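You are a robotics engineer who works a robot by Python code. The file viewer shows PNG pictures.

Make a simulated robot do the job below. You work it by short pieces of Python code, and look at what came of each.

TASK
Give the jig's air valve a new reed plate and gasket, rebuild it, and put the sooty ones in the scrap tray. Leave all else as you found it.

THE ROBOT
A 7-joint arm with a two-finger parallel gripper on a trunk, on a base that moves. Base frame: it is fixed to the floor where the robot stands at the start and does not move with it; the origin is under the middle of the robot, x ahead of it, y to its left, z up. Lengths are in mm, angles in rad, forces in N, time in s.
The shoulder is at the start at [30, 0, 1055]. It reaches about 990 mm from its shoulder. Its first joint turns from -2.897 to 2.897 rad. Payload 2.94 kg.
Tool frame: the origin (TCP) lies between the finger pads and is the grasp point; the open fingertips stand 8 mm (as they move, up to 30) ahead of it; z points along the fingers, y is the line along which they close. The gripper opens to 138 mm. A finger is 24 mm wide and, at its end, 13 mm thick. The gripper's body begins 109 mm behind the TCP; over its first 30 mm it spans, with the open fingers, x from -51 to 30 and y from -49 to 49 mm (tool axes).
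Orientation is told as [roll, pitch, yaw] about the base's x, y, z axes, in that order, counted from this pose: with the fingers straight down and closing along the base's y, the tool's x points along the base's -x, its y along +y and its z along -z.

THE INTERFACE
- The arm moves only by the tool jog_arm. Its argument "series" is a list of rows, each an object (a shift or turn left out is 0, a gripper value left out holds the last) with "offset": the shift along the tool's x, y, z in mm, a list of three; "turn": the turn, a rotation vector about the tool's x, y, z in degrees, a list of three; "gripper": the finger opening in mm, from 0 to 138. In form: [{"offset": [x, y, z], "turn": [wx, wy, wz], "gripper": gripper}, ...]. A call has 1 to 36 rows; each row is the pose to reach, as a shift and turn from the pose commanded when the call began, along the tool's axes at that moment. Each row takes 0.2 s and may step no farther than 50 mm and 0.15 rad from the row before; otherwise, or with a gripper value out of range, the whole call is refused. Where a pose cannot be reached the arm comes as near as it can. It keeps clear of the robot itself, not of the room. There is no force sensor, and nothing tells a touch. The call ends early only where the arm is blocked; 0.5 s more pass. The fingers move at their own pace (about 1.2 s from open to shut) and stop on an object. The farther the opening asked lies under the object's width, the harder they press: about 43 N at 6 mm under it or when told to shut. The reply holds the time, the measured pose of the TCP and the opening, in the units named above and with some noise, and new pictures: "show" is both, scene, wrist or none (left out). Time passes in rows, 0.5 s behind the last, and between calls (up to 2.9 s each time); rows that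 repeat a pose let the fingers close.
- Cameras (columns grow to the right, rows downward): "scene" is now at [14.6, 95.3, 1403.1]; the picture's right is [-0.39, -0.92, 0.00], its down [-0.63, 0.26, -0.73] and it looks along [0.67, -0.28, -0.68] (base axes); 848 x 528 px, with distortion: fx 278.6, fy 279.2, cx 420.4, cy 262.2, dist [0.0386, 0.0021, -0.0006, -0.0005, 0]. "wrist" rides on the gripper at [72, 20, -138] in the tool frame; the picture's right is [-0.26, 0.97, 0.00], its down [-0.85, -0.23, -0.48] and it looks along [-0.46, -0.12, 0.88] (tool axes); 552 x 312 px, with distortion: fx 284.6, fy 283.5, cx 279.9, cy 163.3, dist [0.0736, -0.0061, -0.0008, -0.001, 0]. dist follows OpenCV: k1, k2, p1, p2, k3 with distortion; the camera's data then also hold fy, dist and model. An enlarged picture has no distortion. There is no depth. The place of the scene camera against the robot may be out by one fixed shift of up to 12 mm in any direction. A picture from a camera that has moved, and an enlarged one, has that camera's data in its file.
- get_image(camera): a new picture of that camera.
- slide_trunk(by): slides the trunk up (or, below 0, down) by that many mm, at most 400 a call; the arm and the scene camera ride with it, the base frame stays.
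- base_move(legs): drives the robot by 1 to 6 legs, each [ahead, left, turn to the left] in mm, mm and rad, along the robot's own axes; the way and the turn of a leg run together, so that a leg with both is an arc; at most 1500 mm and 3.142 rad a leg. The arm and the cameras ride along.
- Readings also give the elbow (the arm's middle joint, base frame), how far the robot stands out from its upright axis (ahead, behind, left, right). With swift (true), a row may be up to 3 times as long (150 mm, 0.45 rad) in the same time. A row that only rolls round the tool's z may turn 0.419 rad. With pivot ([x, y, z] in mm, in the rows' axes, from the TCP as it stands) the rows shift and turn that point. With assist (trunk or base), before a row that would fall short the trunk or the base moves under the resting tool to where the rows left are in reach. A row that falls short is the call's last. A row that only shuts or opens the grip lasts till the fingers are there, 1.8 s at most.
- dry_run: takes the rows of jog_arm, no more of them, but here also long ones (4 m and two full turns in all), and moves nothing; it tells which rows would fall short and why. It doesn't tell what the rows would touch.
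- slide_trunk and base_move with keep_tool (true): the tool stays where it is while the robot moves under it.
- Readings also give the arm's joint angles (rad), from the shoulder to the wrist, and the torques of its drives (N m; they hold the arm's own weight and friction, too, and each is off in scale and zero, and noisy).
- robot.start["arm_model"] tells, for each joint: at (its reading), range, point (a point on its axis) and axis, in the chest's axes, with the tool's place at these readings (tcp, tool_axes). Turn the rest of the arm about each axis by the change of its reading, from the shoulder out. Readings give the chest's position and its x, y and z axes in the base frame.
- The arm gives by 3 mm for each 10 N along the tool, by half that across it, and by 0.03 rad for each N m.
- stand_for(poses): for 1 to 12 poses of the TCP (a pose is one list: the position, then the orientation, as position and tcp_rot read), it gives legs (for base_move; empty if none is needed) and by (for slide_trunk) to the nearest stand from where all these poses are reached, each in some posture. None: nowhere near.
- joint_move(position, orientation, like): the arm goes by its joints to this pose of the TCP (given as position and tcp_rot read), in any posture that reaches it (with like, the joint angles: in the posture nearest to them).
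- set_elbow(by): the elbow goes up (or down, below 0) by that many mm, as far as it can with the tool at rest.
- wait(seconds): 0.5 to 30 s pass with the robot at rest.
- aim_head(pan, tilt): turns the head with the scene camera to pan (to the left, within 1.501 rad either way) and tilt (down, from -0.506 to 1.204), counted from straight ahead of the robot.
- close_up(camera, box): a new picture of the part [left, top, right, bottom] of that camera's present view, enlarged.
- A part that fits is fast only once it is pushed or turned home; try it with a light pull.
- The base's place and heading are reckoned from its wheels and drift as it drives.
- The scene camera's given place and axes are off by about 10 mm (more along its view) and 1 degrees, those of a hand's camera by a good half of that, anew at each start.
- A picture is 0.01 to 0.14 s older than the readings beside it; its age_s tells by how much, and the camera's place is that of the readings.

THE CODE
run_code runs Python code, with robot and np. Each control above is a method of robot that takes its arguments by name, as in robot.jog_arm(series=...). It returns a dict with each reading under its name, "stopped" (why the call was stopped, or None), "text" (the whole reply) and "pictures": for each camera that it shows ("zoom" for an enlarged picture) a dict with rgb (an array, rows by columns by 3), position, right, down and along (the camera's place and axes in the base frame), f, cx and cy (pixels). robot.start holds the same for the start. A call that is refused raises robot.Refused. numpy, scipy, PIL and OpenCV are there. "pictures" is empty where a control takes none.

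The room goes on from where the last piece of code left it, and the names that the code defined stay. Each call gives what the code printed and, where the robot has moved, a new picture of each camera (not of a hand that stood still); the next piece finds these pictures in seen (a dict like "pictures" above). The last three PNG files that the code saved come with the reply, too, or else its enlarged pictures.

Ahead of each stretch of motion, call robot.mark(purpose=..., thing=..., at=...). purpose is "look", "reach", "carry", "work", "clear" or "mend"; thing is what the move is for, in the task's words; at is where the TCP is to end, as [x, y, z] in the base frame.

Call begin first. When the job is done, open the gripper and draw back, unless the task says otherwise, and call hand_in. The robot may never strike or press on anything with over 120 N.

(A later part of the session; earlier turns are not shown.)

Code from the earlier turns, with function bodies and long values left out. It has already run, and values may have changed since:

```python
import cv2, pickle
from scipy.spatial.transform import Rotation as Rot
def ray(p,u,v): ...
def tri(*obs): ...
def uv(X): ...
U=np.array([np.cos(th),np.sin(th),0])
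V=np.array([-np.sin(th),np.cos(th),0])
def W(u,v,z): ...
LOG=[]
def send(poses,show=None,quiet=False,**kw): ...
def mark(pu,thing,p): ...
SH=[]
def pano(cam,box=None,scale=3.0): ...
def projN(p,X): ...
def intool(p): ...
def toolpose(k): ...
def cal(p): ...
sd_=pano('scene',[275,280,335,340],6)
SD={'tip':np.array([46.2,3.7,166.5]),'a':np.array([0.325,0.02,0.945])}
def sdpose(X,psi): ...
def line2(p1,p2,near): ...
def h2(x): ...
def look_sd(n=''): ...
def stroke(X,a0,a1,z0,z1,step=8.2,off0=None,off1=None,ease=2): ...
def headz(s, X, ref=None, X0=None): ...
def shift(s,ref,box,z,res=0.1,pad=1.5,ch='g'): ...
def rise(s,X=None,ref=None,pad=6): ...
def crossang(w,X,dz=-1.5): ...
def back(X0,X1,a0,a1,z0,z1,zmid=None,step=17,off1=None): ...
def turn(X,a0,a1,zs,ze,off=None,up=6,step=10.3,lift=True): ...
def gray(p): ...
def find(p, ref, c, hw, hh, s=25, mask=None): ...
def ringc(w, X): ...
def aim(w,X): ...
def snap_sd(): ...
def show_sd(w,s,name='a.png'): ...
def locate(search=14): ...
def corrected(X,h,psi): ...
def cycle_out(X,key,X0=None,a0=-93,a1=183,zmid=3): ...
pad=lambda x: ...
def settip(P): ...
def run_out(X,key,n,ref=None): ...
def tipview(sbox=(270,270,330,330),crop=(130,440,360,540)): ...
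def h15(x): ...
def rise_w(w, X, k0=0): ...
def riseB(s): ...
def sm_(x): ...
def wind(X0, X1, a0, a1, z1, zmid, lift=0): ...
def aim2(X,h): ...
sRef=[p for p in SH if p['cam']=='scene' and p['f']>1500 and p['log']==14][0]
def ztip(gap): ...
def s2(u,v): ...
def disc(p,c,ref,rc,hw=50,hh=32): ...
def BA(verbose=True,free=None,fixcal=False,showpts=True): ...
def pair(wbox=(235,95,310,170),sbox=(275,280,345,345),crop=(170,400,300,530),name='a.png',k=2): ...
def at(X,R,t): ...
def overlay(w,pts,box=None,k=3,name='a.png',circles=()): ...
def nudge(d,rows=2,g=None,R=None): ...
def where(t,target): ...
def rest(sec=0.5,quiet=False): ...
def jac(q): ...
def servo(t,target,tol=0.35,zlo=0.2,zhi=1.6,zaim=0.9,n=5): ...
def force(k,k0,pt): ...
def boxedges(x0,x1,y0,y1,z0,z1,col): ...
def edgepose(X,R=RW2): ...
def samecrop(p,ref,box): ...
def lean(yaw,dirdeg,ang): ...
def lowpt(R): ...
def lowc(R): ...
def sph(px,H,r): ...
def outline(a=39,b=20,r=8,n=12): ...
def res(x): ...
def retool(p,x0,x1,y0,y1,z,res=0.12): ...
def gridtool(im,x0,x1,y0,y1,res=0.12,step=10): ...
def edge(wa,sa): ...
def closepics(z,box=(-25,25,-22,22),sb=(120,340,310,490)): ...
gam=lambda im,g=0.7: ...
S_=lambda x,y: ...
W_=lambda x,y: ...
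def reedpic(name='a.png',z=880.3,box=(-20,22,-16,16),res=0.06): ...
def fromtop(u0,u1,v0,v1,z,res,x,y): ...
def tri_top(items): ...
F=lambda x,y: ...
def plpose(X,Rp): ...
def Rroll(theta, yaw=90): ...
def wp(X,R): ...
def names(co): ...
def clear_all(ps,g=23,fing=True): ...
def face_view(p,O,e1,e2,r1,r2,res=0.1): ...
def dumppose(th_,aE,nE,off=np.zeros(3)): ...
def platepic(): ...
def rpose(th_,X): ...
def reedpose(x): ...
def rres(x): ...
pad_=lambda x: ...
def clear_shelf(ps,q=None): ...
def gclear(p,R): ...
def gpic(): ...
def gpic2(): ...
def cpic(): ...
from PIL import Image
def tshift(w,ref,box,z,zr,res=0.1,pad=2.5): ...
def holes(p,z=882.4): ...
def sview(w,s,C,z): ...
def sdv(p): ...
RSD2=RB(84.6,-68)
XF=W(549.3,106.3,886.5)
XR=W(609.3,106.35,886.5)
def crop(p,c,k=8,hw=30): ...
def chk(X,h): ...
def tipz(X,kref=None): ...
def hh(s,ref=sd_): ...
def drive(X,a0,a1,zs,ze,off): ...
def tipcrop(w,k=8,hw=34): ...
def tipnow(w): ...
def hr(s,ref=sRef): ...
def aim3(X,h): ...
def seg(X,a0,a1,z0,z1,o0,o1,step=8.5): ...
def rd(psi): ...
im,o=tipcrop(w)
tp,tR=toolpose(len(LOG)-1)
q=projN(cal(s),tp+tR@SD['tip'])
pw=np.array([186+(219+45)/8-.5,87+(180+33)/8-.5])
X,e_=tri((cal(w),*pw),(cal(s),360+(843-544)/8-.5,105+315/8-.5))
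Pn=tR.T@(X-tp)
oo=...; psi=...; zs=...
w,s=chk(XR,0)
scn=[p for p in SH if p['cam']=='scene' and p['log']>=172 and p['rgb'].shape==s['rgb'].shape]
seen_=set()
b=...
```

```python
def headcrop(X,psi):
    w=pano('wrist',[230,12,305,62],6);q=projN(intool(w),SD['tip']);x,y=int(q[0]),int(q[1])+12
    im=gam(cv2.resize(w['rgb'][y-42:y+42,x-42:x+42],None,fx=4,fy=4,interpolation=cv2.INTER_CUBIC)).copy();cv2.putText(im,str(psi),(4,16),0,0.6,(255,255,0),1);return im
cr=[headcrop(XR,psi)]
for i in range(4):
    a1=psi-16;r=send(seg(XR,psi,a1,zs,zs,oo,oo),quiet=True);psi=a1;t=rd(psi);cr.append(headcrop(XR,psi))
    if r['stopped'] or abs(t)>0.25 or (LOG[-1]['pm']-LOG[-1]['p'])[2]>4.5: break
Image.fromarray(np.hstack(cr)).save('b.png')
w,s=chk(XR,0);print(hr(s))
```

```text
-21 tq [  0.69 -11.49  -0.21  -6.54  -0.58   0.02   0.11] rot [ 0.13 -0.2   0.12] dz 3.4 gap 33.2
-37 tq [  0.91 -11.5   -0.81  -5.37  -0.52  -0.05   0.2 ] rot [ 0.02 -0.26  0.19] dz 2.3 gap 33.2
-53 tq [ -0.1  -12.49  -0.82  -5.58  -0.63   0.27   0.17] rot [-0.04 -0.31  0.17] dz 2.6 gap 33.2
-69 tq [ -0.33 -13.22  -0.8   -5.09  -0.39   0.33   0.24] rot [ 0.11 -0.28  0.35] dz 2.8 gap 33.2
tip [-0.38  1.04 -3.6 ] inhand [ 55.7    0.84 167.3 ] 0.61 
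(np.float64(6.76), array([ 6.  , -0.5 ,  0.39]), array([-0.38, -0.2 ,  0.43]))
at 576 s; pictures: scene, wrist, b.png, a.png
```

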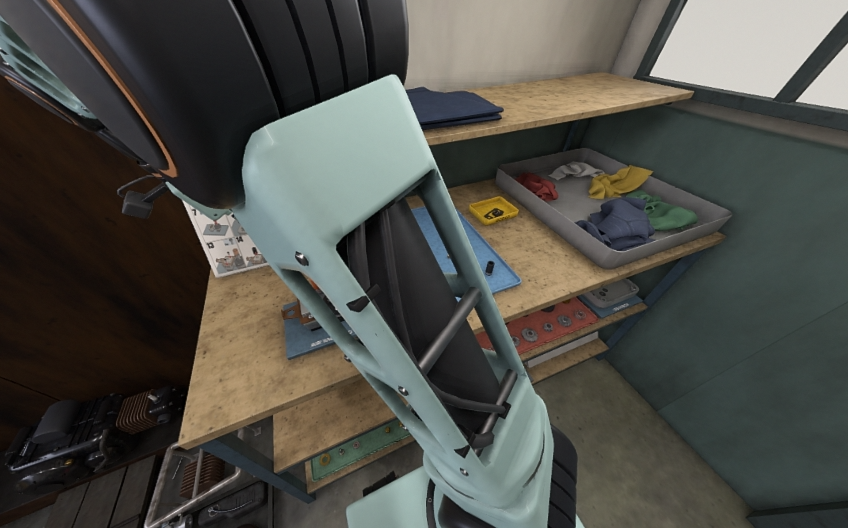

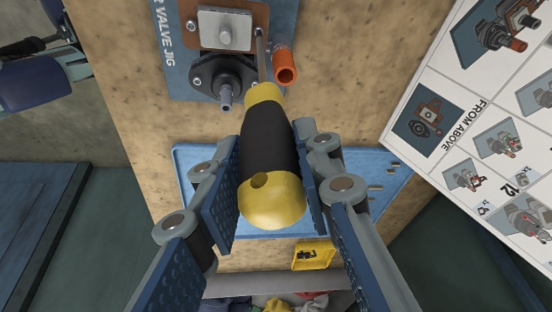

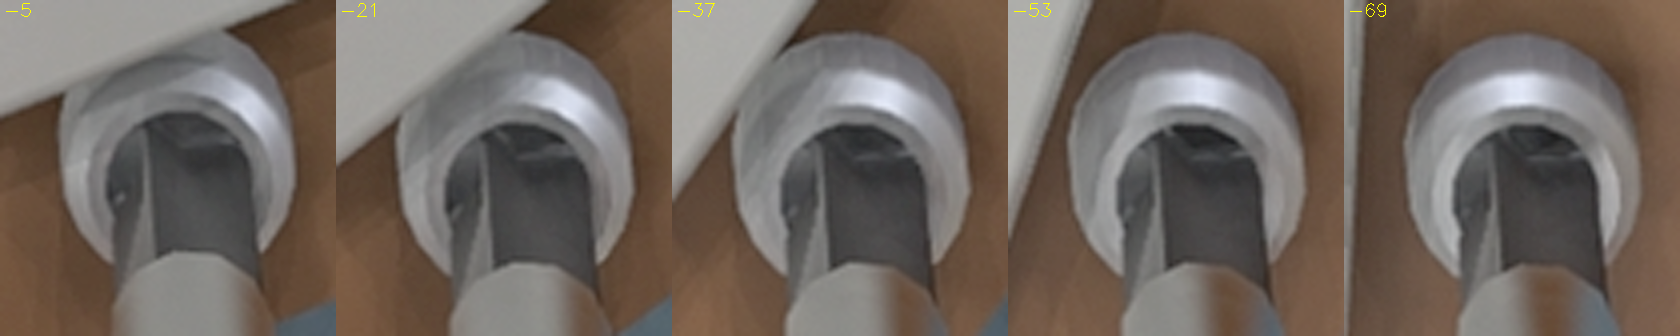

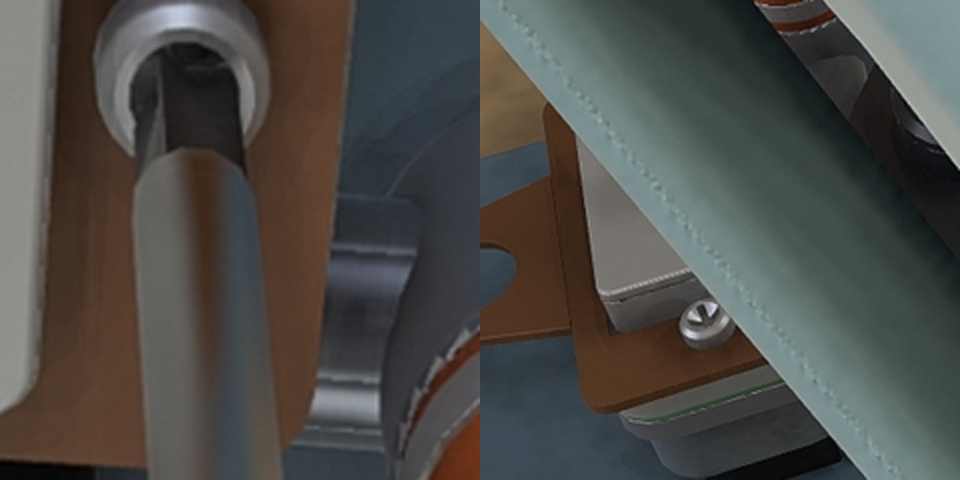

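```python
print(sd_['log'],sRef['log'])
def psiof(R):
    x=R@np.array([1,0,0.]);return np.degrees(np.arctan2(-x@V,-x@U))
for p in SH:
    if p['cam']=='scene' and 5<=p['log']<=41 and p['f']>1500:
        try: print(p['id'],p['log'],round(psiof(LOG[p['log']]['R'])),'front',hh(p),'rear',hr(p))
        except Exception as ex: print(p['id'],ex)
Image.new('RGB',(8,8)).save('a.png')
```

```text
4 14
45 9 85 front (np.float64(5.4), array([6., 6., 0.]), array([1.5, 1.5, 0. ])) rear (np.float64(4.77), array([6., 6., 0.]), array([1.5, 1.5, 0. ]))
48 10 55 front (np.float64(5.4), array([6., 6., 0.]), array([1.5, 1.5, 0. ])) rear (np.float64(4.77), array([6., 6., 0.]), array([1.5, 1.5, 0. ]))
52 11 -102 front (np.float64(-0.43), array([ 0.04, -0.02,  0.99]), array([ 0.39, -0.44,  0.37])) rear (np.float64(-5.62), array([-4.89,  3.59,  0.52]), array([ 0.41, -0.43,  0.37]))
54 12 -102 front (np.float64(-0.69), array([-0.31, -0.08,  0.9 ]), array([ 0.26, -0.34,  0.44])) rear (np.float64(-5.53), array([-4.91,  3.  ,  0.53]), array([ 0.31, -0.35,  0.45]))
56 13 33 front (np.float64(-0.11), array([-0.13, -0.08,  0.92]), array([-0.04, -0.11,  0.99])) rear (np.float64(-0.01), array([ 0.02, -0.13,  0.99]), array([ 0.03, -0.12,  0.99]))
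58 14 -177 front (np.float64(0.54), array([0.39, 0.12, 0.99]), array([-0.07,  0.01,  0.99])) rear (np.float64(-0.0), array([-0., -0.,  1.]), array([ 0., -0.,  1.]))
61 15 -93 front (np.float64(-0.65), array([0.46, 0.09, 0.99]), array([ 1.  , -1.5 ,  0.14])) rear (np.float64(-1.2), array([-0.04,  0.14,  0.89]), array([ 1.1 , -1.5 ,  0.14]))
63 16 -177 front (np.float64(1.12), array([0.89, 0.22, 0.99]), array([-0.04,  0.02,  0.99])) rear (np.float64(-0.01), array([ 0.01, -0.01,  1.  ]), array([ 0.02, -0.  ,  1.  ]))
66 17 -93 front (np.float64(0.6), array([0.9 , 0.11, 0.99]), array([ 0.4 , -1.5 ,  0.02])) rear (np.float64(-0.36), array([ 0.05, -0.16,  0.99]), array([ 0.39, -0.94,  0.01]))
68 18 -177 front (np.float64(1.73), array([1.46, 0.32, 0.99]), array([ 0.02, -0.  ,  0.99])) rear (np.float64(0.01), array([ 0.08, -0.02,  0.99]), array([ 0.07, -0.02,  0.99]))
71 19 -93 front (np.float64(3.38), array([1.32, 0.24, 0.99]), array([-1.5 ,  1.5 ,  0.05])) rear (np.float64(1.64), array([ 0.04, -0.05,  0.99]), array([-1.5 ,  1.5 ,  0.05]))
73 20 -177 front (np.float64(2.24), array([1.88, 0.43, 0.99]), array([0.01, 0.04, 0.99])) rear (np.float64(0.02), array([ 0.1 , -0.01,  0.99]), array([0.08, 0.03, 0.99]))
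76 20 -177 front (np.float64(2.25), array([1.87, 0.43, 0.99]), array([-0.01,  0.03,  0.99])) rear (np.float64(0.02), array([0.07, 0.06, 0.99]), array([0.05, 0.02, 0.99]))
79 21 -93 front (np.float64(1.47), array([1.87, 0.34, 0.98]), array([0.65, 0.18, 0.34])) rear (np.float64(-0.23), array([ 0.13, -0.07,  0.99]), array([0.35, 0.11, 0.34]))
81 22 -177 front (np.float64(2.8), array([2.35, 0.5 , 0.98]), array([0.02, 0.01, 0.99])) rear (np.float64(0.02), array([ 0.09, -0.02,  0.99]), array([ 0.08, -0.  ,  0.99]))
84 23 -93 front (np.float64(2.75), array([2.31, 0.44, 0.97]), array([ 0.01, -0.05,  0.47])) rear (np.float64(-0.01), array([ 0.11, -0.04,  0.99]), array([ 0.13, -0.05,  0.47]))
86 24 -177 front (np.float64(2.83), array([2.27, 0.13, 0.98]), array([-0.08,  0.01,  0.99])) rear (np.float64(0.01), array([-0.02, -0.05,  0.99]), array([-0.03, -0.01,  0.99]))
89 24 -177 front (np.float64(2.83), array([2.25, 0.13, 0.98]), array([-0.11,  0.01,  0.99])) rear (np.float64(0.02), array([-0.03, -0.01,  0.99]), array([-0.05, -0.01,  0.99]))
92 25 -102 front (np.float64(5.4), array([ 6.  , -5.5 ,  0.69]), array([ 1.5 , -1.5 ,  0.21])) rear (np.float64(-2.37), array([-0.74, -1.58,  0.38]), array([ 1.5 , -1.5 ,  0.22]))
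95 26 -177 front (np.float64(2.86), array([2.35, 0.13, 0.98]), array([-0.03,  0.01,  0.99])) rear (np.float64(0.33), array([0.34, 0.06, 0.96]), array([ 0.02, -0.01,  0.99]))
98 26 -177 front (np.float64(2.91), array([2.34, 0.1 , 0.98]), array([-0.08, -0.01,  0.99])) rear (np.float64(0.31), array([0.27, 0.04, 0.96]), array([-0.02, -0.02,  0.99]))
102 27 -148 front (np.float64(1.98), array([0.75, 4.1 , 0.67]), array([-0.9 , -1.5 , -0.05])) rear (np.float64(-1.62), array([-2.33,  4.13,  0.49]), array([-0.8 , -1.5 , -0.06]))
104 28 30 front (np.float64(2.78), array([2.3 , 0.14, 0.98]), array([-0.02,  0.03,  0.99])) rear (np.float64(0.37), array([0.39, 0.14, 0.82]), array([0.04, 0.01, 0.99]))
108 29 -177 front (np.float64(2.83), array([2.36, 0.14, 0.97]), array([-0.  ,  0.02,  0.99])) rear (np.float64(0.86), array([0.87, 0.18, 0.92]), array([ 0.06, -0.  ,  0.99]))
111 30 -93 front (np.float64(-5.4), array([-6.  , -0.2 ,  0.66]), array([-1.5 ,  1.5 ,  0.07])) rear (np.float64(3.75), array([ 2.04, -0.69,  0.18]), array([-1.5 ,  1.5 ,  0.07]))
113 31 -177 front (np.float64(2.84), array([2.39, 0.01, 0.98]), array([ 0.03, -0.14,  0.99])) rear (np.float64(0.65), array([0.7 , 0.09, 0.75]), array([ 0.09, -0.15,  0.99]))
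116 32 -93 front (np.float64(1.05), array([2.37, 0.2 , 0.8 ]), array([1.5, 0.7, 0.2])) rear (np.float64(-7.95), array([-6.  ,  6.  ,  0.29]), array([1.5 , 0.7 , 0.21]))
118 33 -177 front (np.float64(2.86), array([2.39, 0.12, 0.98]), array([ 0.  , -0.  ,  0.99])) rear (np.float64(1.74), array([1.71, 0.33, 0.73]), array([ 0.07, -0.02,  0.99]))
121 34 -93 front (np.float64(4.68), array([2.4 , 0.11, 0.98]), array([-1.5 ,  0.5 ,  0.12])) rear (np.float64(2.87), array([ 1.21, -5.5 ,  0.33]), array([-1.5 ,  0.5 ,  0.12]))
124 36 -177 front (np.float64(2.88), array([2.33, 0.07, 0.98]), array([-0.07, -0.06,  0.99])) rear (np.float64(3.01), array([2.83, 0.42, 0.91]), array([-0.01, -0.07,  0.99]))
127 36 -177 front (np.float64(2.91), array([2.36, 0.08, 0.98]), array([-0.07, -0.08,  0.99])) rear (np.float64(3.04), array([2.86, 0.37, 0.92]), array([-0.  , -0.08,  0.99]))
128 36 -177 front (np.float64(2.92), array([2.35, 0.08, 0.98]), array([-0.08, -0.06,  0.99])) rear (np.float64(3.04), array([2.86, 0.41, 0.92]), array([-0.01, -0.06,  0.99]))
132 37 -3 front (np.float64(2.94), array([2.36, 0.07, 0.98]), array([-0.09, -0.07,  0.99])) rear (np.float64(2.94), array([2.75, 0.41, 0.87]), array([-0.02, -0.08,  0.99]))
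133 39 125 front (np.float64(2.92), array([2.39, 0.07, 0.98]), array([-0.05, -0.07,  0.99])) rear (np.float64(2.78), array([2.64, 0.42, 0.91]), array([ 0.02, -0.08,  0.99]))
135 40 85 front (np.float64(5.4), array([6., 6., 0.]), array([1.5, 1.5, 0. ])) rear (np.float64(4.77), array([6., 6., 0.]), array([1.5, 1.5, 0. ]))
at 576 s; pictures: a.png
```

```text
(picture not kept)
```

```python
cr=[headcrop(XR,psi)]
for i in range(4):
    a1=psi-17;r=send(seg(XR,psi,a1,zs-0.4,zs-0.4,oo,oo),quiet=True);psi=a1;t=rd(psi);cr.append(headcrop(XR,psi))
    if r['stopped'] or abs(t)>0.42 or (LOG[-1]['pm']-LOG[-1]['p'])[2]>4.6: break
Image.fromarray(np.hstack(cr)).save('b.png')
w,s=chk(XR,0)
```

```text
-86 tq [  0.18 -14.    -1.55  -5.16  -0.31   0.52   0.22] rot [ 0.1  -0.65  0.24] dz 1.4 gap 33.2
-103 tq [  0.06 -15.31  -1.71  -4.87  -0.48   0.74   0.26] rot [ 0.09 -0.58  0.5 ] dz 2.7 gap 33.2
-120 tq [  0.09 -16.26  -2.26  -4.66  -0.46   0.82   0.38] rot [-0.07 -0.27  0.57] dz 2.5 gap 33.2
-137 tq [  1.02 -17.5   -2.48  -5.76  -0.13   0.8    0.91] rot [-0.02  0.    1.67] dz 3.5 gap 33.2
tip [-0.54 -0.03 -3.58] inhand [ 56.99   1.1  166.79] 0.56
at 579 s; pictures: scene, wrist, b.png, a.png
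```

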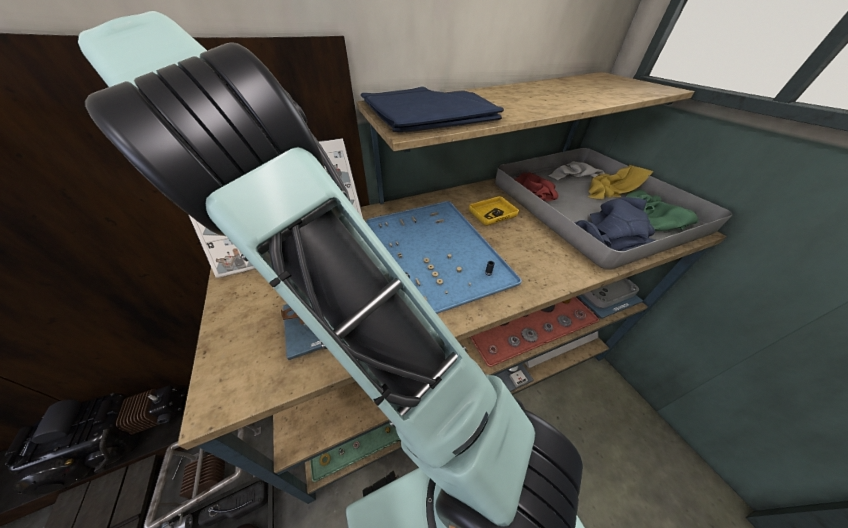

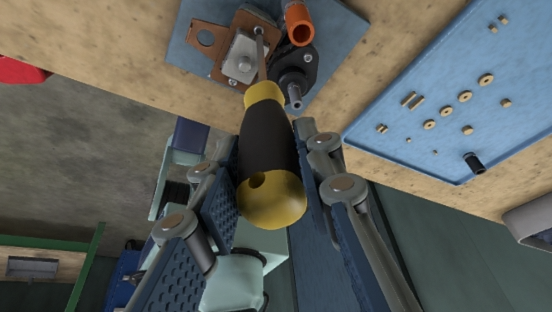

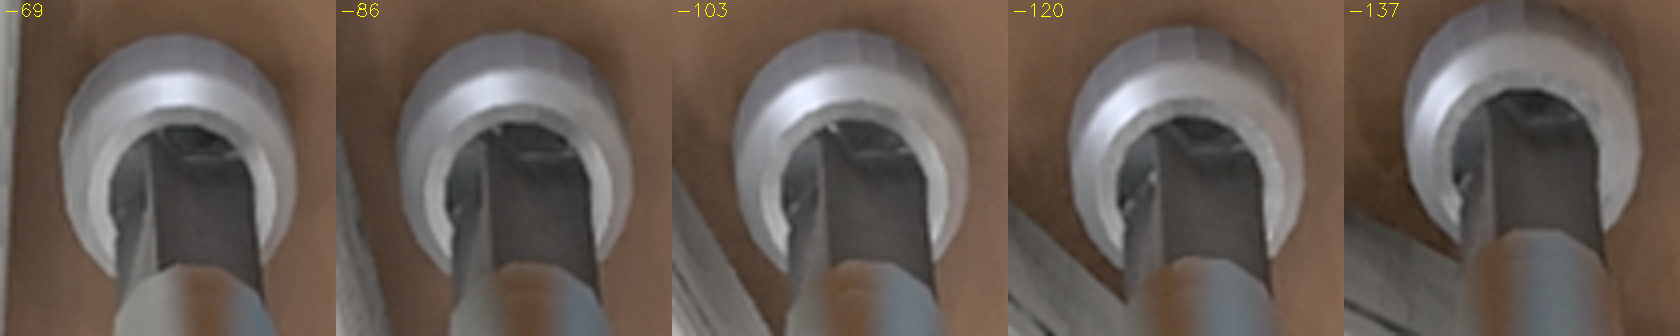

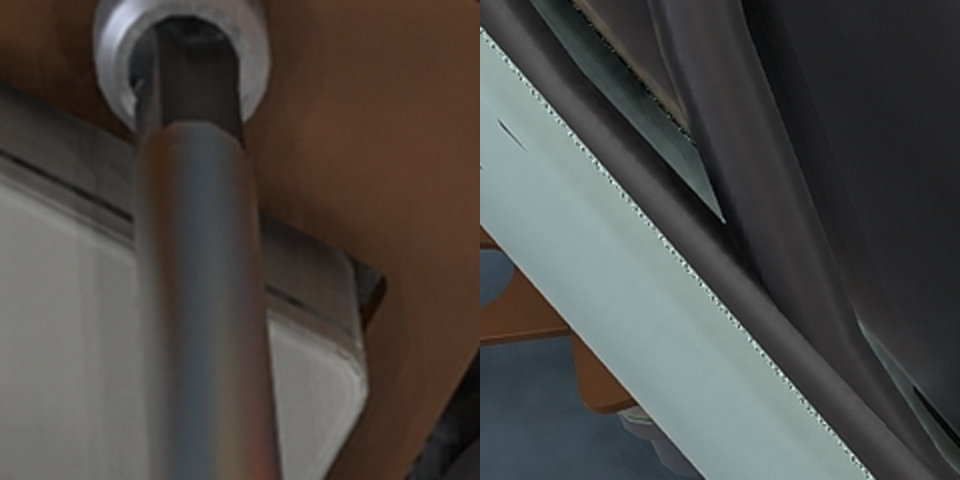

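```python
ims=[]
r=send([(*sdpose(XR+oo+[0,0,-4.5],-133),None)],quiet=True);rd(-133)
ps=wind(XR,XF,-133,175,7,25,lift=9);print(clear_shelf(ps)[0],[uv(p+R@SD['tip']).round(0).tolist() for p,R,g in ps])
mark('work','screw',sdpose(XF+W(0,0,-5),-93)[0])
r=send(ps,swift=True)
off,e=aim3(XF,1.2)
w,s=snap_sd();print(hh(s),hr(s))
im,o=tipcrop(w);print(o)
tp,tR=toolpose(len(LOG)-1);q=projN(cal(s),tp+tR@SD['tip']);print(q)
b=gam(cv2.resize(s['rgb'][215:283,385:453],None,fx=8,fy=8,interpolation=cv2.INTER_CUBIC)).copy();cv2.circle(b,tuple(int(v) for v in (q-[385,215]+.5)*8),3,(255,0,0),-1)
Image.fromarray(np.hstack([im,b])).save('c.png')
Image.fromarray(np.hstack([im[:360] for im in ims])).save('a.png');Image.fromarray(s['rgb']).save('b.png')
```

```text
-133 tq [  0.08 -18.17  -1.94  -6.27  -0.32   0.93  -0.03] rot [-0.18 -0.14 -0.24] dz 2.4 gap 33.2
143.7 [[610.0, 105.0, 886.0], [610.0, 105.0, 890.0], [609.0, 106.0, 892.0], [609.0, 106.0, 896.0], [609.0, 106.0, 900.0], [609.0, 106.0, 904.0], [607.0, 106.0, 908.0], [604.0, 106.0, 911.0], [599.0, 106.0, 912.0], [594.0, 106.0, 912.0], [588.0, 106.0, 912.0], [582.0, 106.0, 912.0], [576.0, 106.0, 912.0], [570.0, 106.0, 912.0], [564.0, 106.0, 912.0], [559.0, 106.0, 912.0], [555.0, 106.0, 912.0], [551.0, 106.0, 911.0], [550.0, 106.0, 910.0], [549.0, 106.0, 906.0], [549.0, 106.0, 902.0], [549.0, 106.0, 898.0], [549.0, 106.0, 895.0], [549.0, 106.0, 894.0]]
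t 584.6 cmd [ 558.96  105.15 1069.52] err [-2.75  2.    1.38] rot err [-0.13 -0.12 -0.05] gap 33.2 
  q [-0.45  0.47 -0.21  1.32  0.23  1.72 -2.81] tq [ -0.15 -15.43  -0.63  -6.45   0.1    0.79   0.01] elbow [ 321.6     9.21 1361.5 ] trunk [-275.0, 179.0]
aim [-0.95 -0.7  -7.21] ring off [-0.5   0.05] ring 211 tip seen [ 57.85   1.22 166.44] 0.79 [0.38 0.01 0.92] (np.float64(0.73), array([0.28, 0.08, 1.  ]), array([-0.33, -0.05,  0.99]))
(np.float64(0.73), array([0.28, 0.08, 0.99]), array([-0.33, -0.05,  0.99])) (np.float64(-0.35), array([-0.61, -0.08,  0.99]), array([-0.28, -0.08,  0.99]))
(182, 69)
[413.76 254.7 ]
at 585 s; pictures: scene, wrist, c.png, a.png, b.png
```

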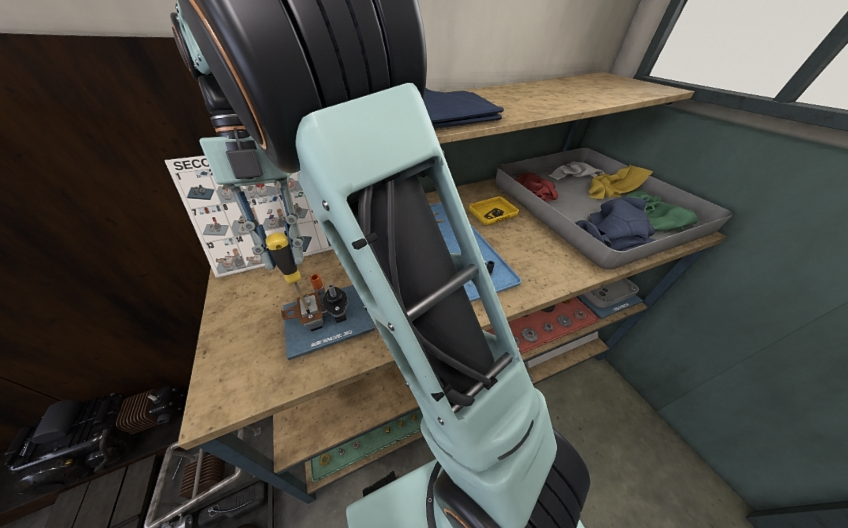

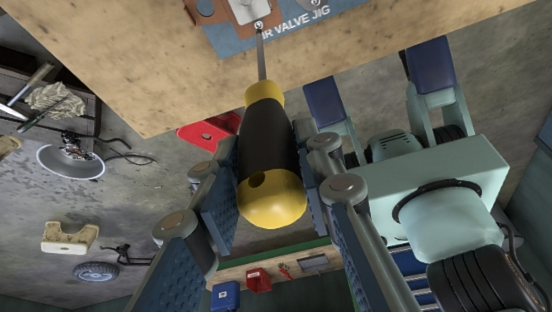

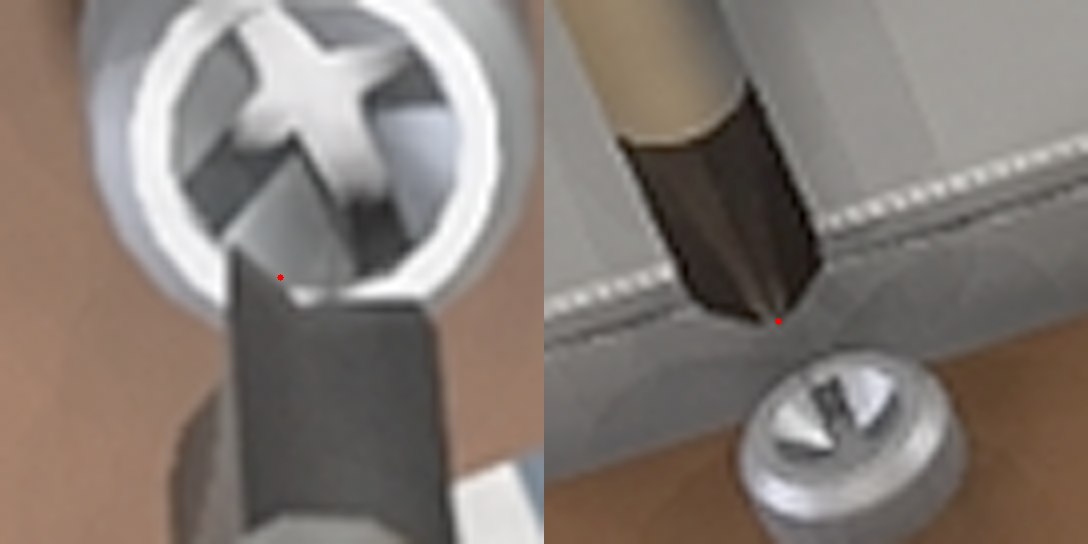

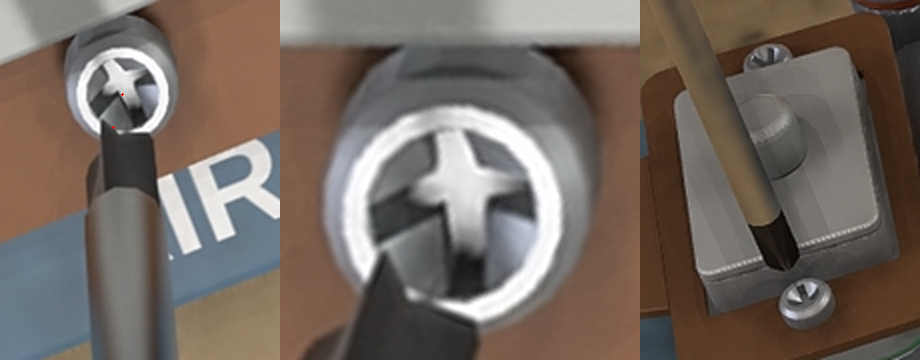

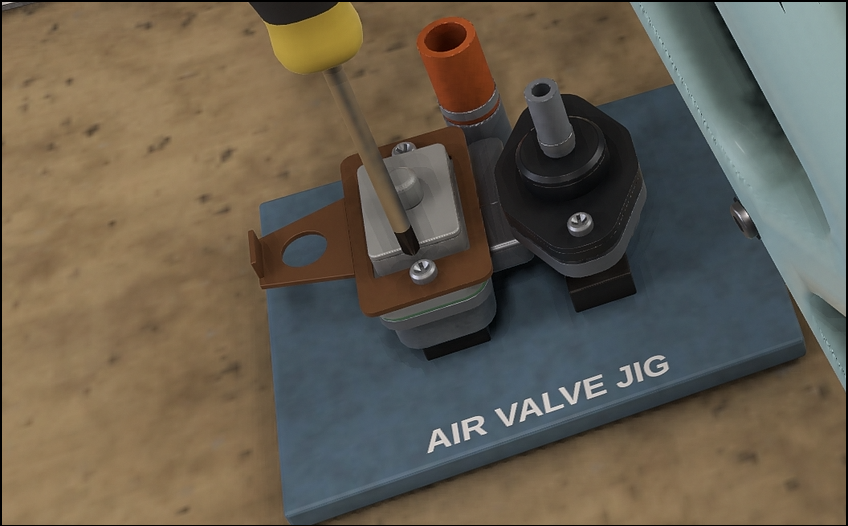

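```python
ims=[]
print(uv(off))
r=drive(XF,175,-96,-4.4,-5.0,off);rd(-96);tipz(XF)
if not r['stopped']:
    r=send(wind(XF,XF,-96,175,4.8,6,lift=8.5),swift=True)
    off,e=aim3(XF,0.6)
Image.fromarray(np.hstack([im[:360] for im in ims])).save('a.png')
```

```text
[ 0.6 -1.   0. ]
t 592.0 cmd [ 550.82  115.74 1057.44] err [-1.42  0.94  3.86] rot err [-0.02 -0.6   0.01] gap 33.2 
  q [-0.69  0.37 -0.12  1.49 -0.26  1.54  2.3 ] tq [ -0.71 -12.65  -0.17  -5.34   0.03   0.44  -0.05] elbow [ 269.53   30.55 1376.  ] trunk [-275.0, 179.0]
-96 tq [ -0.71 -12.65  -0.17  -5.34   0.03   0.44  -0.05] rot [-0.02 -0.6   0.01] dz 3.9 gap 33.2
  tip at [-0.03  0.65 -2.94]
t 596.4 cmd [ 559.06  105.13 1067.24] err [-2.48  0.45  0.96] rot err [ 0.1  -0.   -0.07] gap 33.2 
  q [-0.55  0.49 -0.36  1.32  0.28  1.74 -2.86] tq [  0.22 -15.51  -0.95  -5.78   0.08   0.67   0.03] elbow [ 319.02   24.04 1359.7 ] trunk [-275.0, 179.0]
aim [ 1.74 -0.23 -5.33] ring off [-0.5  -0.05] ring 167 tip seen [ 58.62   1.15 166.12] 0.73 [0.39 0.01 0.92] (np.float64(0.09), array([-0.19,  0.02,  0.99]), array([-0.27, -0.02,  0.99]))
at 596 s; pictures: scene, wrist, a.png
```

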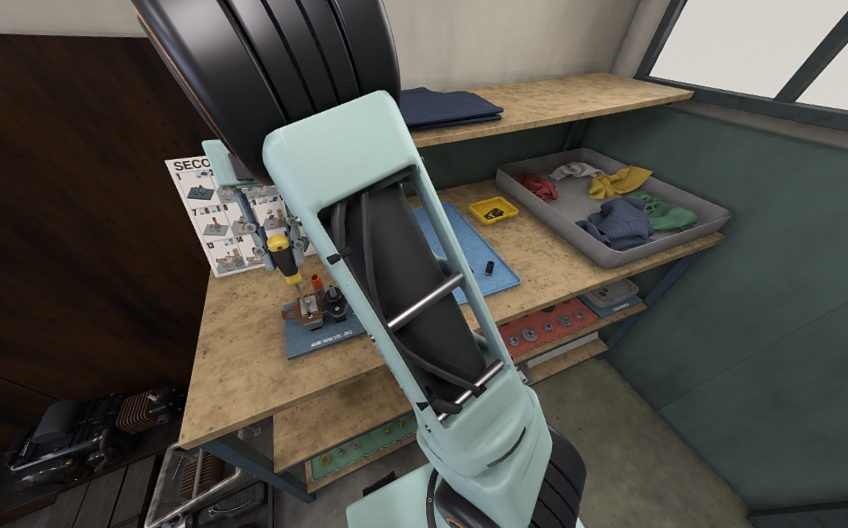

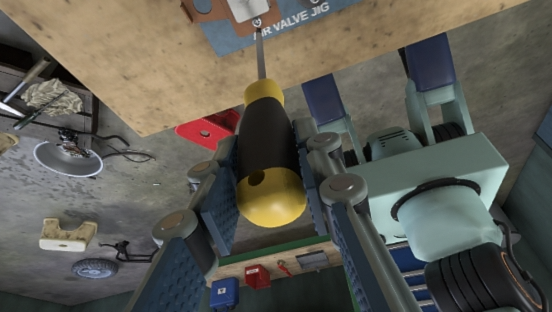

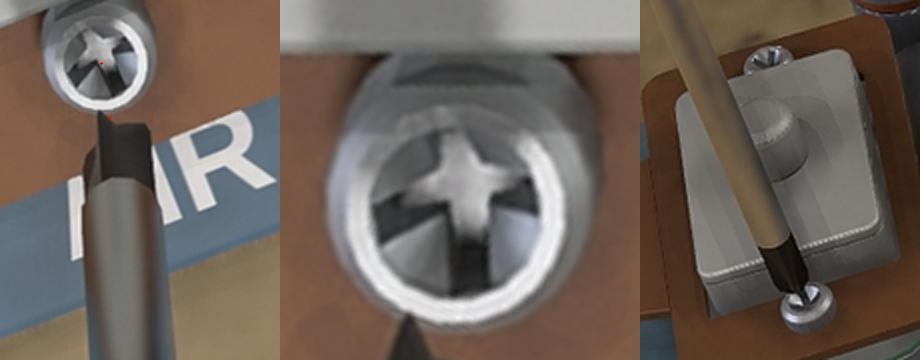

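```python
print(uv(off));oo=off*0.5;zs=-5.4
r=send([(*sdpose(XF+off+[0,0,z],175),None) for z in (1.5,-2.5,zs+0.3)]+seg(XF,175,35,zs+0.3,zs,off,oo),quiet=True);psi=35;t=rd(psi)
cr=[headcrop(XF,psi)]
while psi>-90 and not r['stopped'] and abs(t)<0.55:
    a1=psi-(17 if t<0.25 else 10);r=send(seg(XF,psi,a1,zs,zs,oo,oo),quiet=True);psi=a1;t=rd(psi);cr.append(headcrop(XF,psi))
    if (LOG[-1]['pm']-LOG[-1]['p'])[2]>5.5: break
Image.fromarray(np.hstack(cr[-5:])).save('b.png')
w,s=chk(XF,0)
```

```text
[ 2.57 -0.23  0.  ]
35 tq [-0.27 -6.21  1.2  -5.81  0.46 -0.48  0.21] rot [-0.13 -0.37 -0.04] dz 1.7 gap 33.2
18 tq [-0.18 -6.34  0.59 -5.98  0.45 -0.72  0.18] rot [-0.44 -0.43  0.08] dz 2.1 gap 33.2
1 tq [-0.03 -6.85  0.45 -5.93  0.3  -0.52  0.26] rot [-0.23 -0.33  0.43] dz 2.3 gap 33.2
-9 tq [-0.05 -6.92  0.53 -5.17  0.51 -0.44  0.35] rot [-0.34 -0.38  0.52] dz 1.9 gap 33.2
-19 tq [-0.3  -7.37  0.36 -5.21  0.15 -0.51  0.42] rot [-0.16 -0.44  0.66] dz 2.5 gap 33.2
-29 tq [-0.05 -7.57  0.3  -5.75  0.45 -0.42  0.39] rot [-0.25 -0.21  0.45] dz 2.9 gap 33.2
-39 tq [ 0.65 -8.29 -0.37 -5.07 -0.03 -0.09  0.35] rot [-0.44 -0.57  0.71] dz 2.7 gap 33.2
-49 tq [ 0.47 -9.11 -0.45 -5.2   0.02  0.01  0.47] rot [-0.39 -0.37  0.83] dz 2.3 gap 33.2
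-59 tq [ -0.07 -10.    -0.59  -4.81  -0.22  -0.06   0.52] rot [-0.23 -0.2   0.9 ] dz 2.9 gap 33.2
-69 tq [ 0.56 -9.88 -0.62 -5.63 -0.01 -0.26  0.56] rot [-0.04 -0.15  0.98] dz 3.6 gap 33.2
tip [-0.25  0.37 -2.95] inhand [ 58.75   1.2  166.07] 0.62 ('head', array([-0.92, -0.15,  0.91]), 'bracket', array([-1.06,  0.62,  0.99]), 'body', array([-1.3 ,  0.41,  0.65]), 'rise 0.46')
at 608 s; pictures: scene, wrist, b.png, a.png
```

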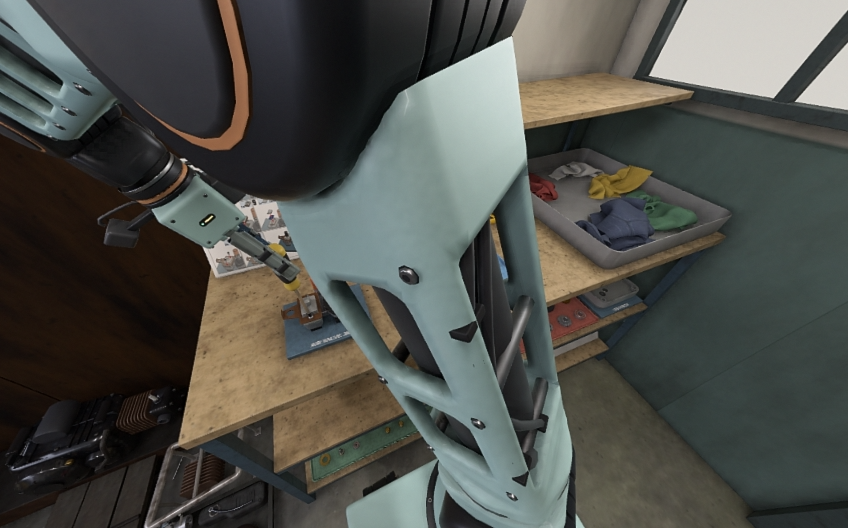

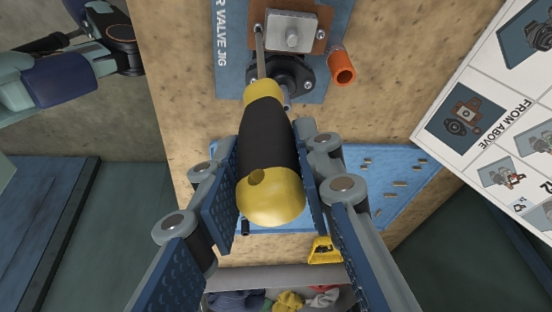

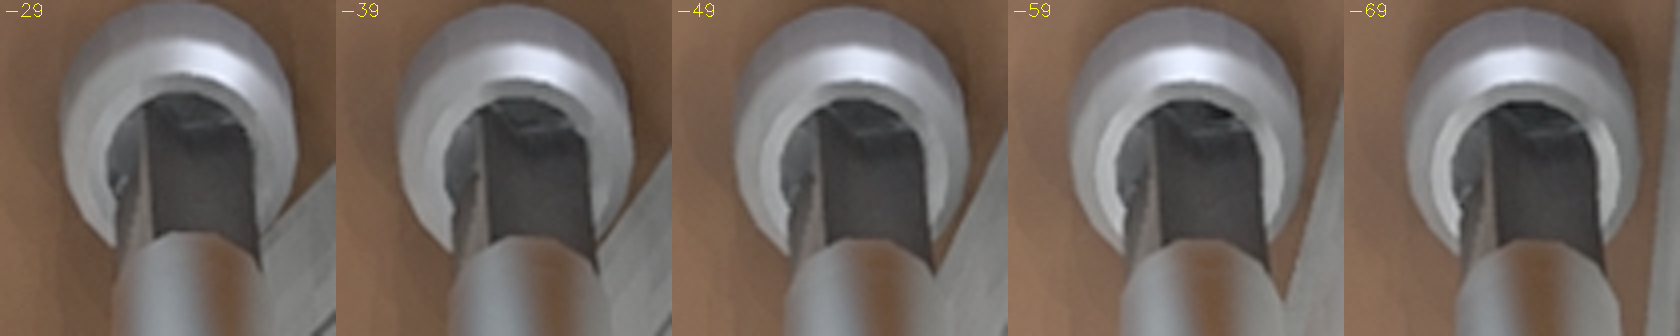

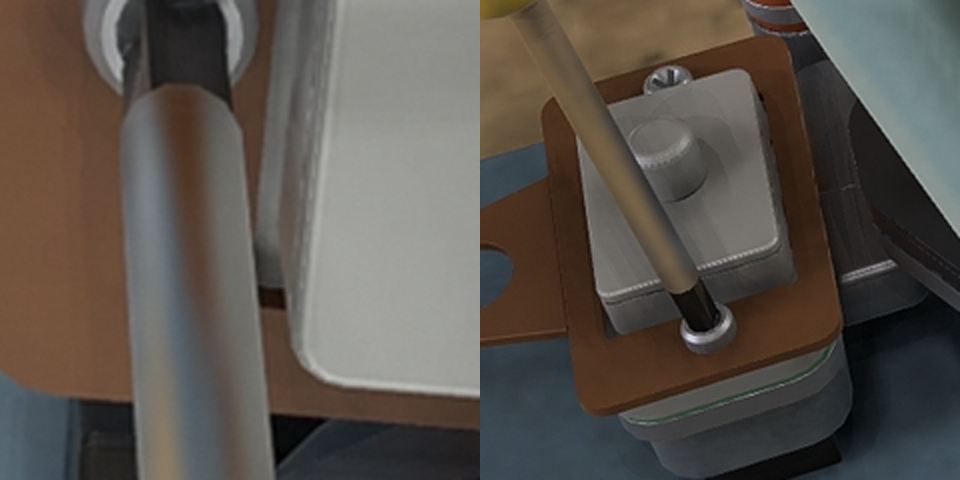

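```python
cr=[]
while psi>-128 and not r['stopped'] and abs(t)<0.82:
    a1=psi-8.5;r=send(seg(XF,psi,a1,zs-0.3,zs-0.3,oo,oo),quiet=True);psi=a1;t=rd(psi);cr.append(headcrop(XF,psi))
    if (LOG[-1]['pm']-LOG[-1]['p'])[2]>5.5: break
Image.fromarray(np.hstack(cr[-5:])).save('b.png')
w,s=chk(XF,0)
```

```text
-77.5 tq [  0.25 -11.5   -0.91  -5.1   -0.25  -0.15   0.65] rot [-0.2   0.14  0.89] dz 3.0 gap 33.2
-86.0 tq [ -0.02 -11.95  -0.96  -5.33  -0.2   -0.38   0.69] rot [-0.06 -0.09  0.94] dz 4.0 gap 33.2
-94.5 tq [  0.11 -11.97  -1.14  -5.04   0.08  -0.15   0.75] rot [ 0.19 -0.19  1.19] dz 2.4 gap 33.2
-103.0 tq [  0.53 -12.3   -1.51  -4.73  -0.2    0.04   0.76] rot [-0.1  -0.3   1.42] dz 3.5 gap 33.2
-111.5 tq [  0.52 -13.    -1.74  -4.6   -0.18   0.14   0.75] rot [-0.31 -0.21  1.4 ] dz 2.2 gap 33.2
-120.0 tq [  0.55 -12.99  -2.01  -4.56  -0.13   0.17   0.85] rot [-0.11 -0.35  1.4 ] dz 4.1 gap 33.2
tip [ 0.66  1.11 -2.98] inhand [ 58.07   0.97 166.35] 0.53 ('head', array([-5.63,  4.52,  0.66]), 'bracket', array([-1.19,  0.71,  0.99]), 'body', array([-1.27,  0.65,  0.01]), 'rise -5.21')
at 612 s; pictures: scene, wrist, b.png, a.png
```

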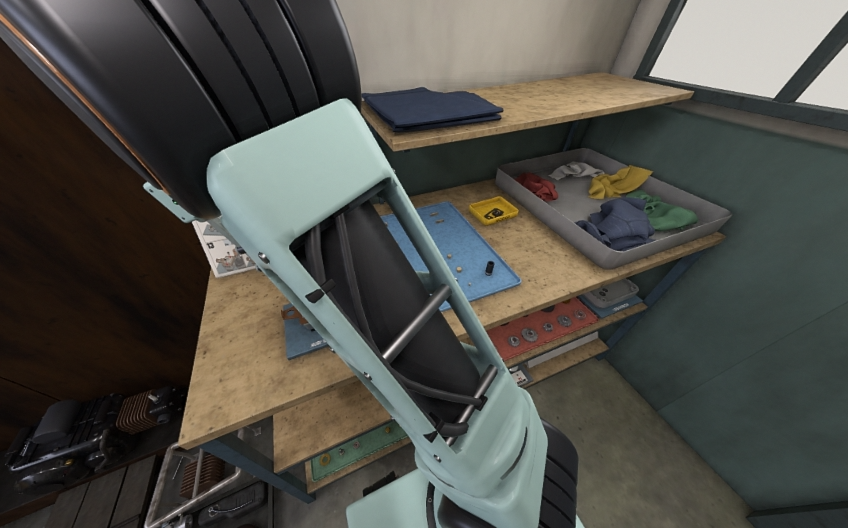

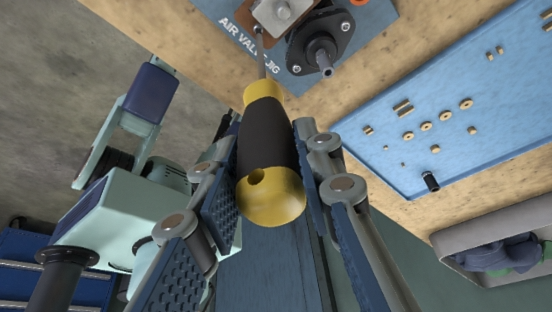

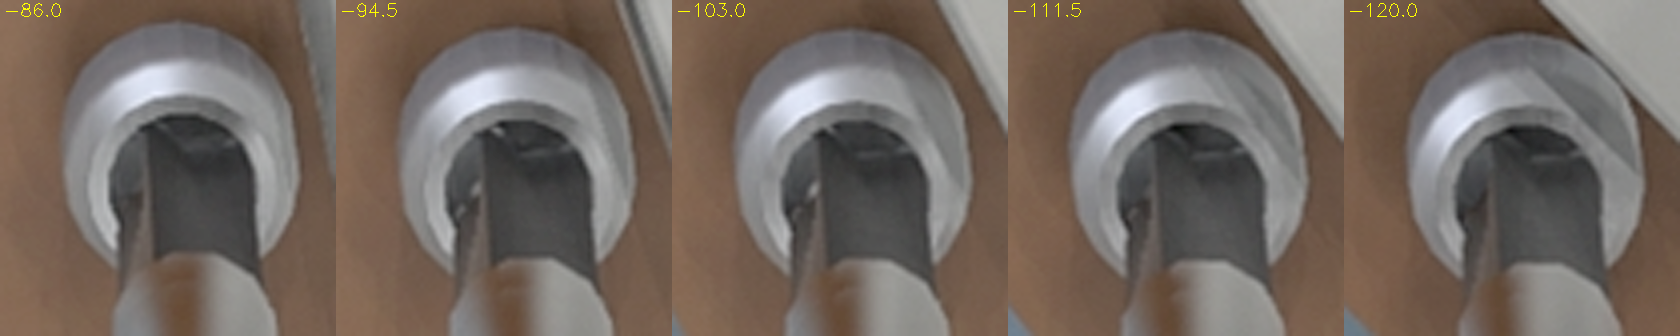

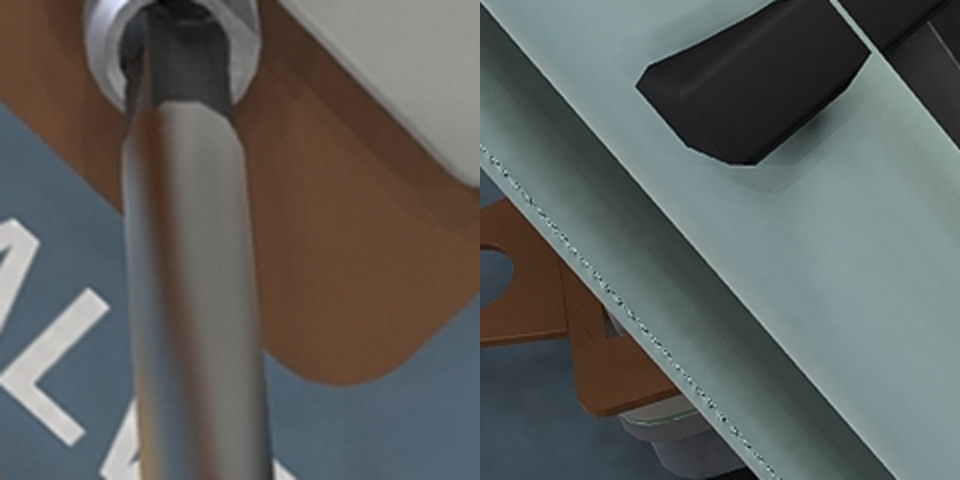

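```python
Pn=locate();k172=[p for p in SH if p['cam']=='wrist' and p['log']==172 and p['rgb'].shape[1]>1000][0]
def cropP(p): 
    q=projN(intool(p),np.array([0,0,0.]));return p['rgb'][100:480,400:640]
print(k172['rgb'].shape,Pn['rgb'].shape,k172['cx'],k172['cy'],Pn['cx'],Pn['cy'],k172['f'],Pn['f'])
Image.fromarray(cv2.resize(gam(np.hstack([cropP(k172),cropP(Pn)])),None,fx=3,fy=3,interpolation=cv2.INTER_CUBIC)).save('a.png')
print(LOG[-1]['q'],SD)
```

```text
(626, 1085, 3) (626, 1085, 3) 549.6196869565218 326.5 549.6196869565218 326.5 578.6 578.6
[-0.72  0.47 -0.27  1.36 -0.1   1.66  2.54] {'tip': array([ 58.62,   1.15, 166.12]), 'a': array([0.39, 0.01, 0.92])}
at 612 s; pictures: a.png
```

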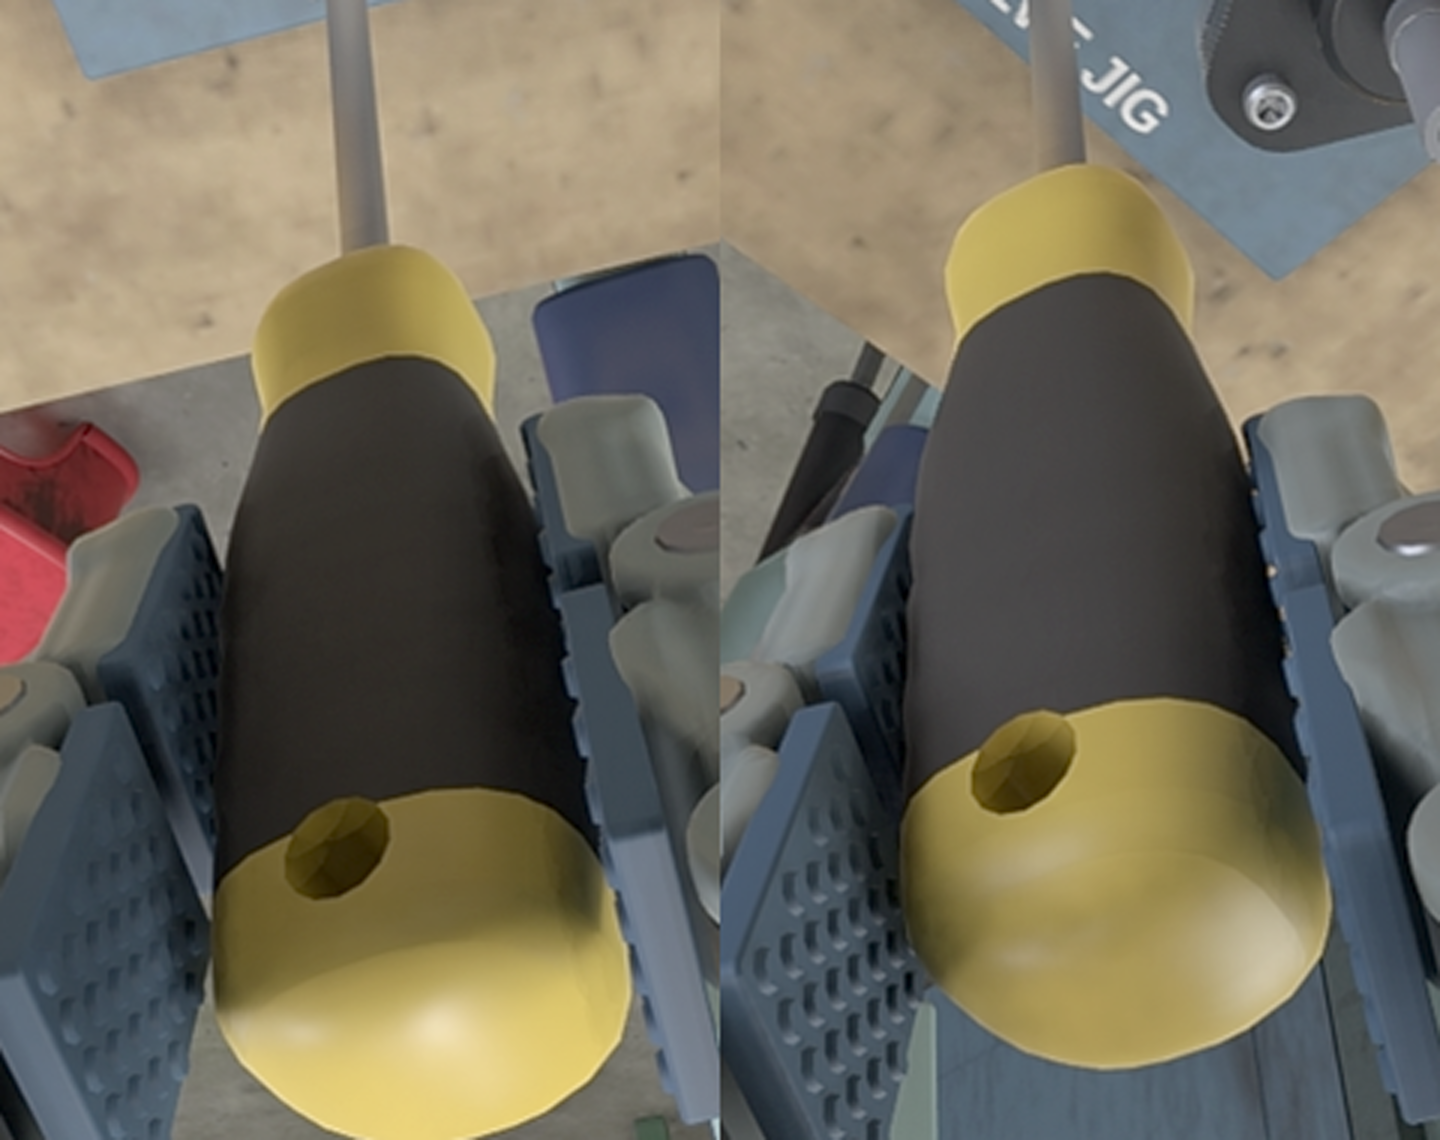

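```python
from scipy.optimize import least_squares,brentq
t0=np.array([46.76,1.34,167.3]);a0=np.array([0.315,0.010,0.949]);a0/=np.linalg.norm(a0)
px=lambda x,y:np.array([400+(x+.5)/3-.5,100+(y+.5)/3-.5])
def onhandle(q,rad):
    o,e=ray(intool(k172),*q);f=lambda s:np.linalg.norm(np.cross(o+e*s-t0,a0))-rad
    ss=np.arange(100,260,0.5);i=np.argmax([f(x)<0 for x in ss]);return o+e*brentq(f,ss[i-1],ss[i])
pts=[(onhandle(px(337,848),16),px(303,763)),(onhandle(px(400,356),12),px(380,272)),(onhandle(px(470,788),16.3),px(440,698))]
print([p[0] for p in pts])
def Tm(x): 
    R=Rot.from_rotvec([x[4],x[2],0]).as_matrix();return R,np.array([x[0],x[3],x[1]])
def res(x):
    R,t=Tm(x);r_=[(R@t0+t-np.array([58.2,1.0,166.7]))*[3,3,1.5]]
    for P,q in pts: d=projN(intool(Pn),R@P+t)-q;r_.append(d*[0.15,1])
    r_.append([x[3]*2,x[4]*100]);return np.concatenate(r_)
sol=least_squares(res,np.zeros(5));Rm_,tm_=Tm(sol.x);print(sol.x,np.degrees(sol.x[2]),sol.fun.round(2),Rm_@a0)
# pick-up pose (actual) and the pose that puts the screwdriver back there
kp=171;tp0,tR0=toolpose(kp);print(LOG[kp]['t'],uv(tp0))
Rput=tR0@Rm_.T;Pput=tp0-Rput@tm_;print(uv(Pput),np.degrees(Rot.from_matrix(Rput@RSD2.T).as_rotvec()),uv(Rput[:,2]))
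for z in(-8,10,25): print(z,(Rm_@t0+tm_)-(Rm_@a0)*((Rm_@t0+tm_)[2]-z)/(Rm_@a0)[2])
Image.new('RGB',(8,8)).save('a.png')
```

```text
[array([  0.82,  -2.64, -21.47]), array([16.75,  5.34, 42.68]), array([  0.51,   7.61, -16.82])]
[ 8.14  0.26  0.02 -0.05  0.  ] 1.1394426882964979 [ 0.05  0.04 -0.15  0.18 -0.77 -0.27  0.15  0.16  0.68 -0.09  0.17] [0.33 0.01 0.94]
444.5 [ 694.47 -241.13  848.14]
[ 694.77 -237.72  840.75] [ 0.82 -0.67  0.07] [-0.08 -0.92 -0.39]
-8 [-3.62 -0.54 -8.  ]
10 [ 2.76 -0.38 10.  ]
25 [ 8.07 -0.25 25.  ]
at 612 s; pictures: a.png
```

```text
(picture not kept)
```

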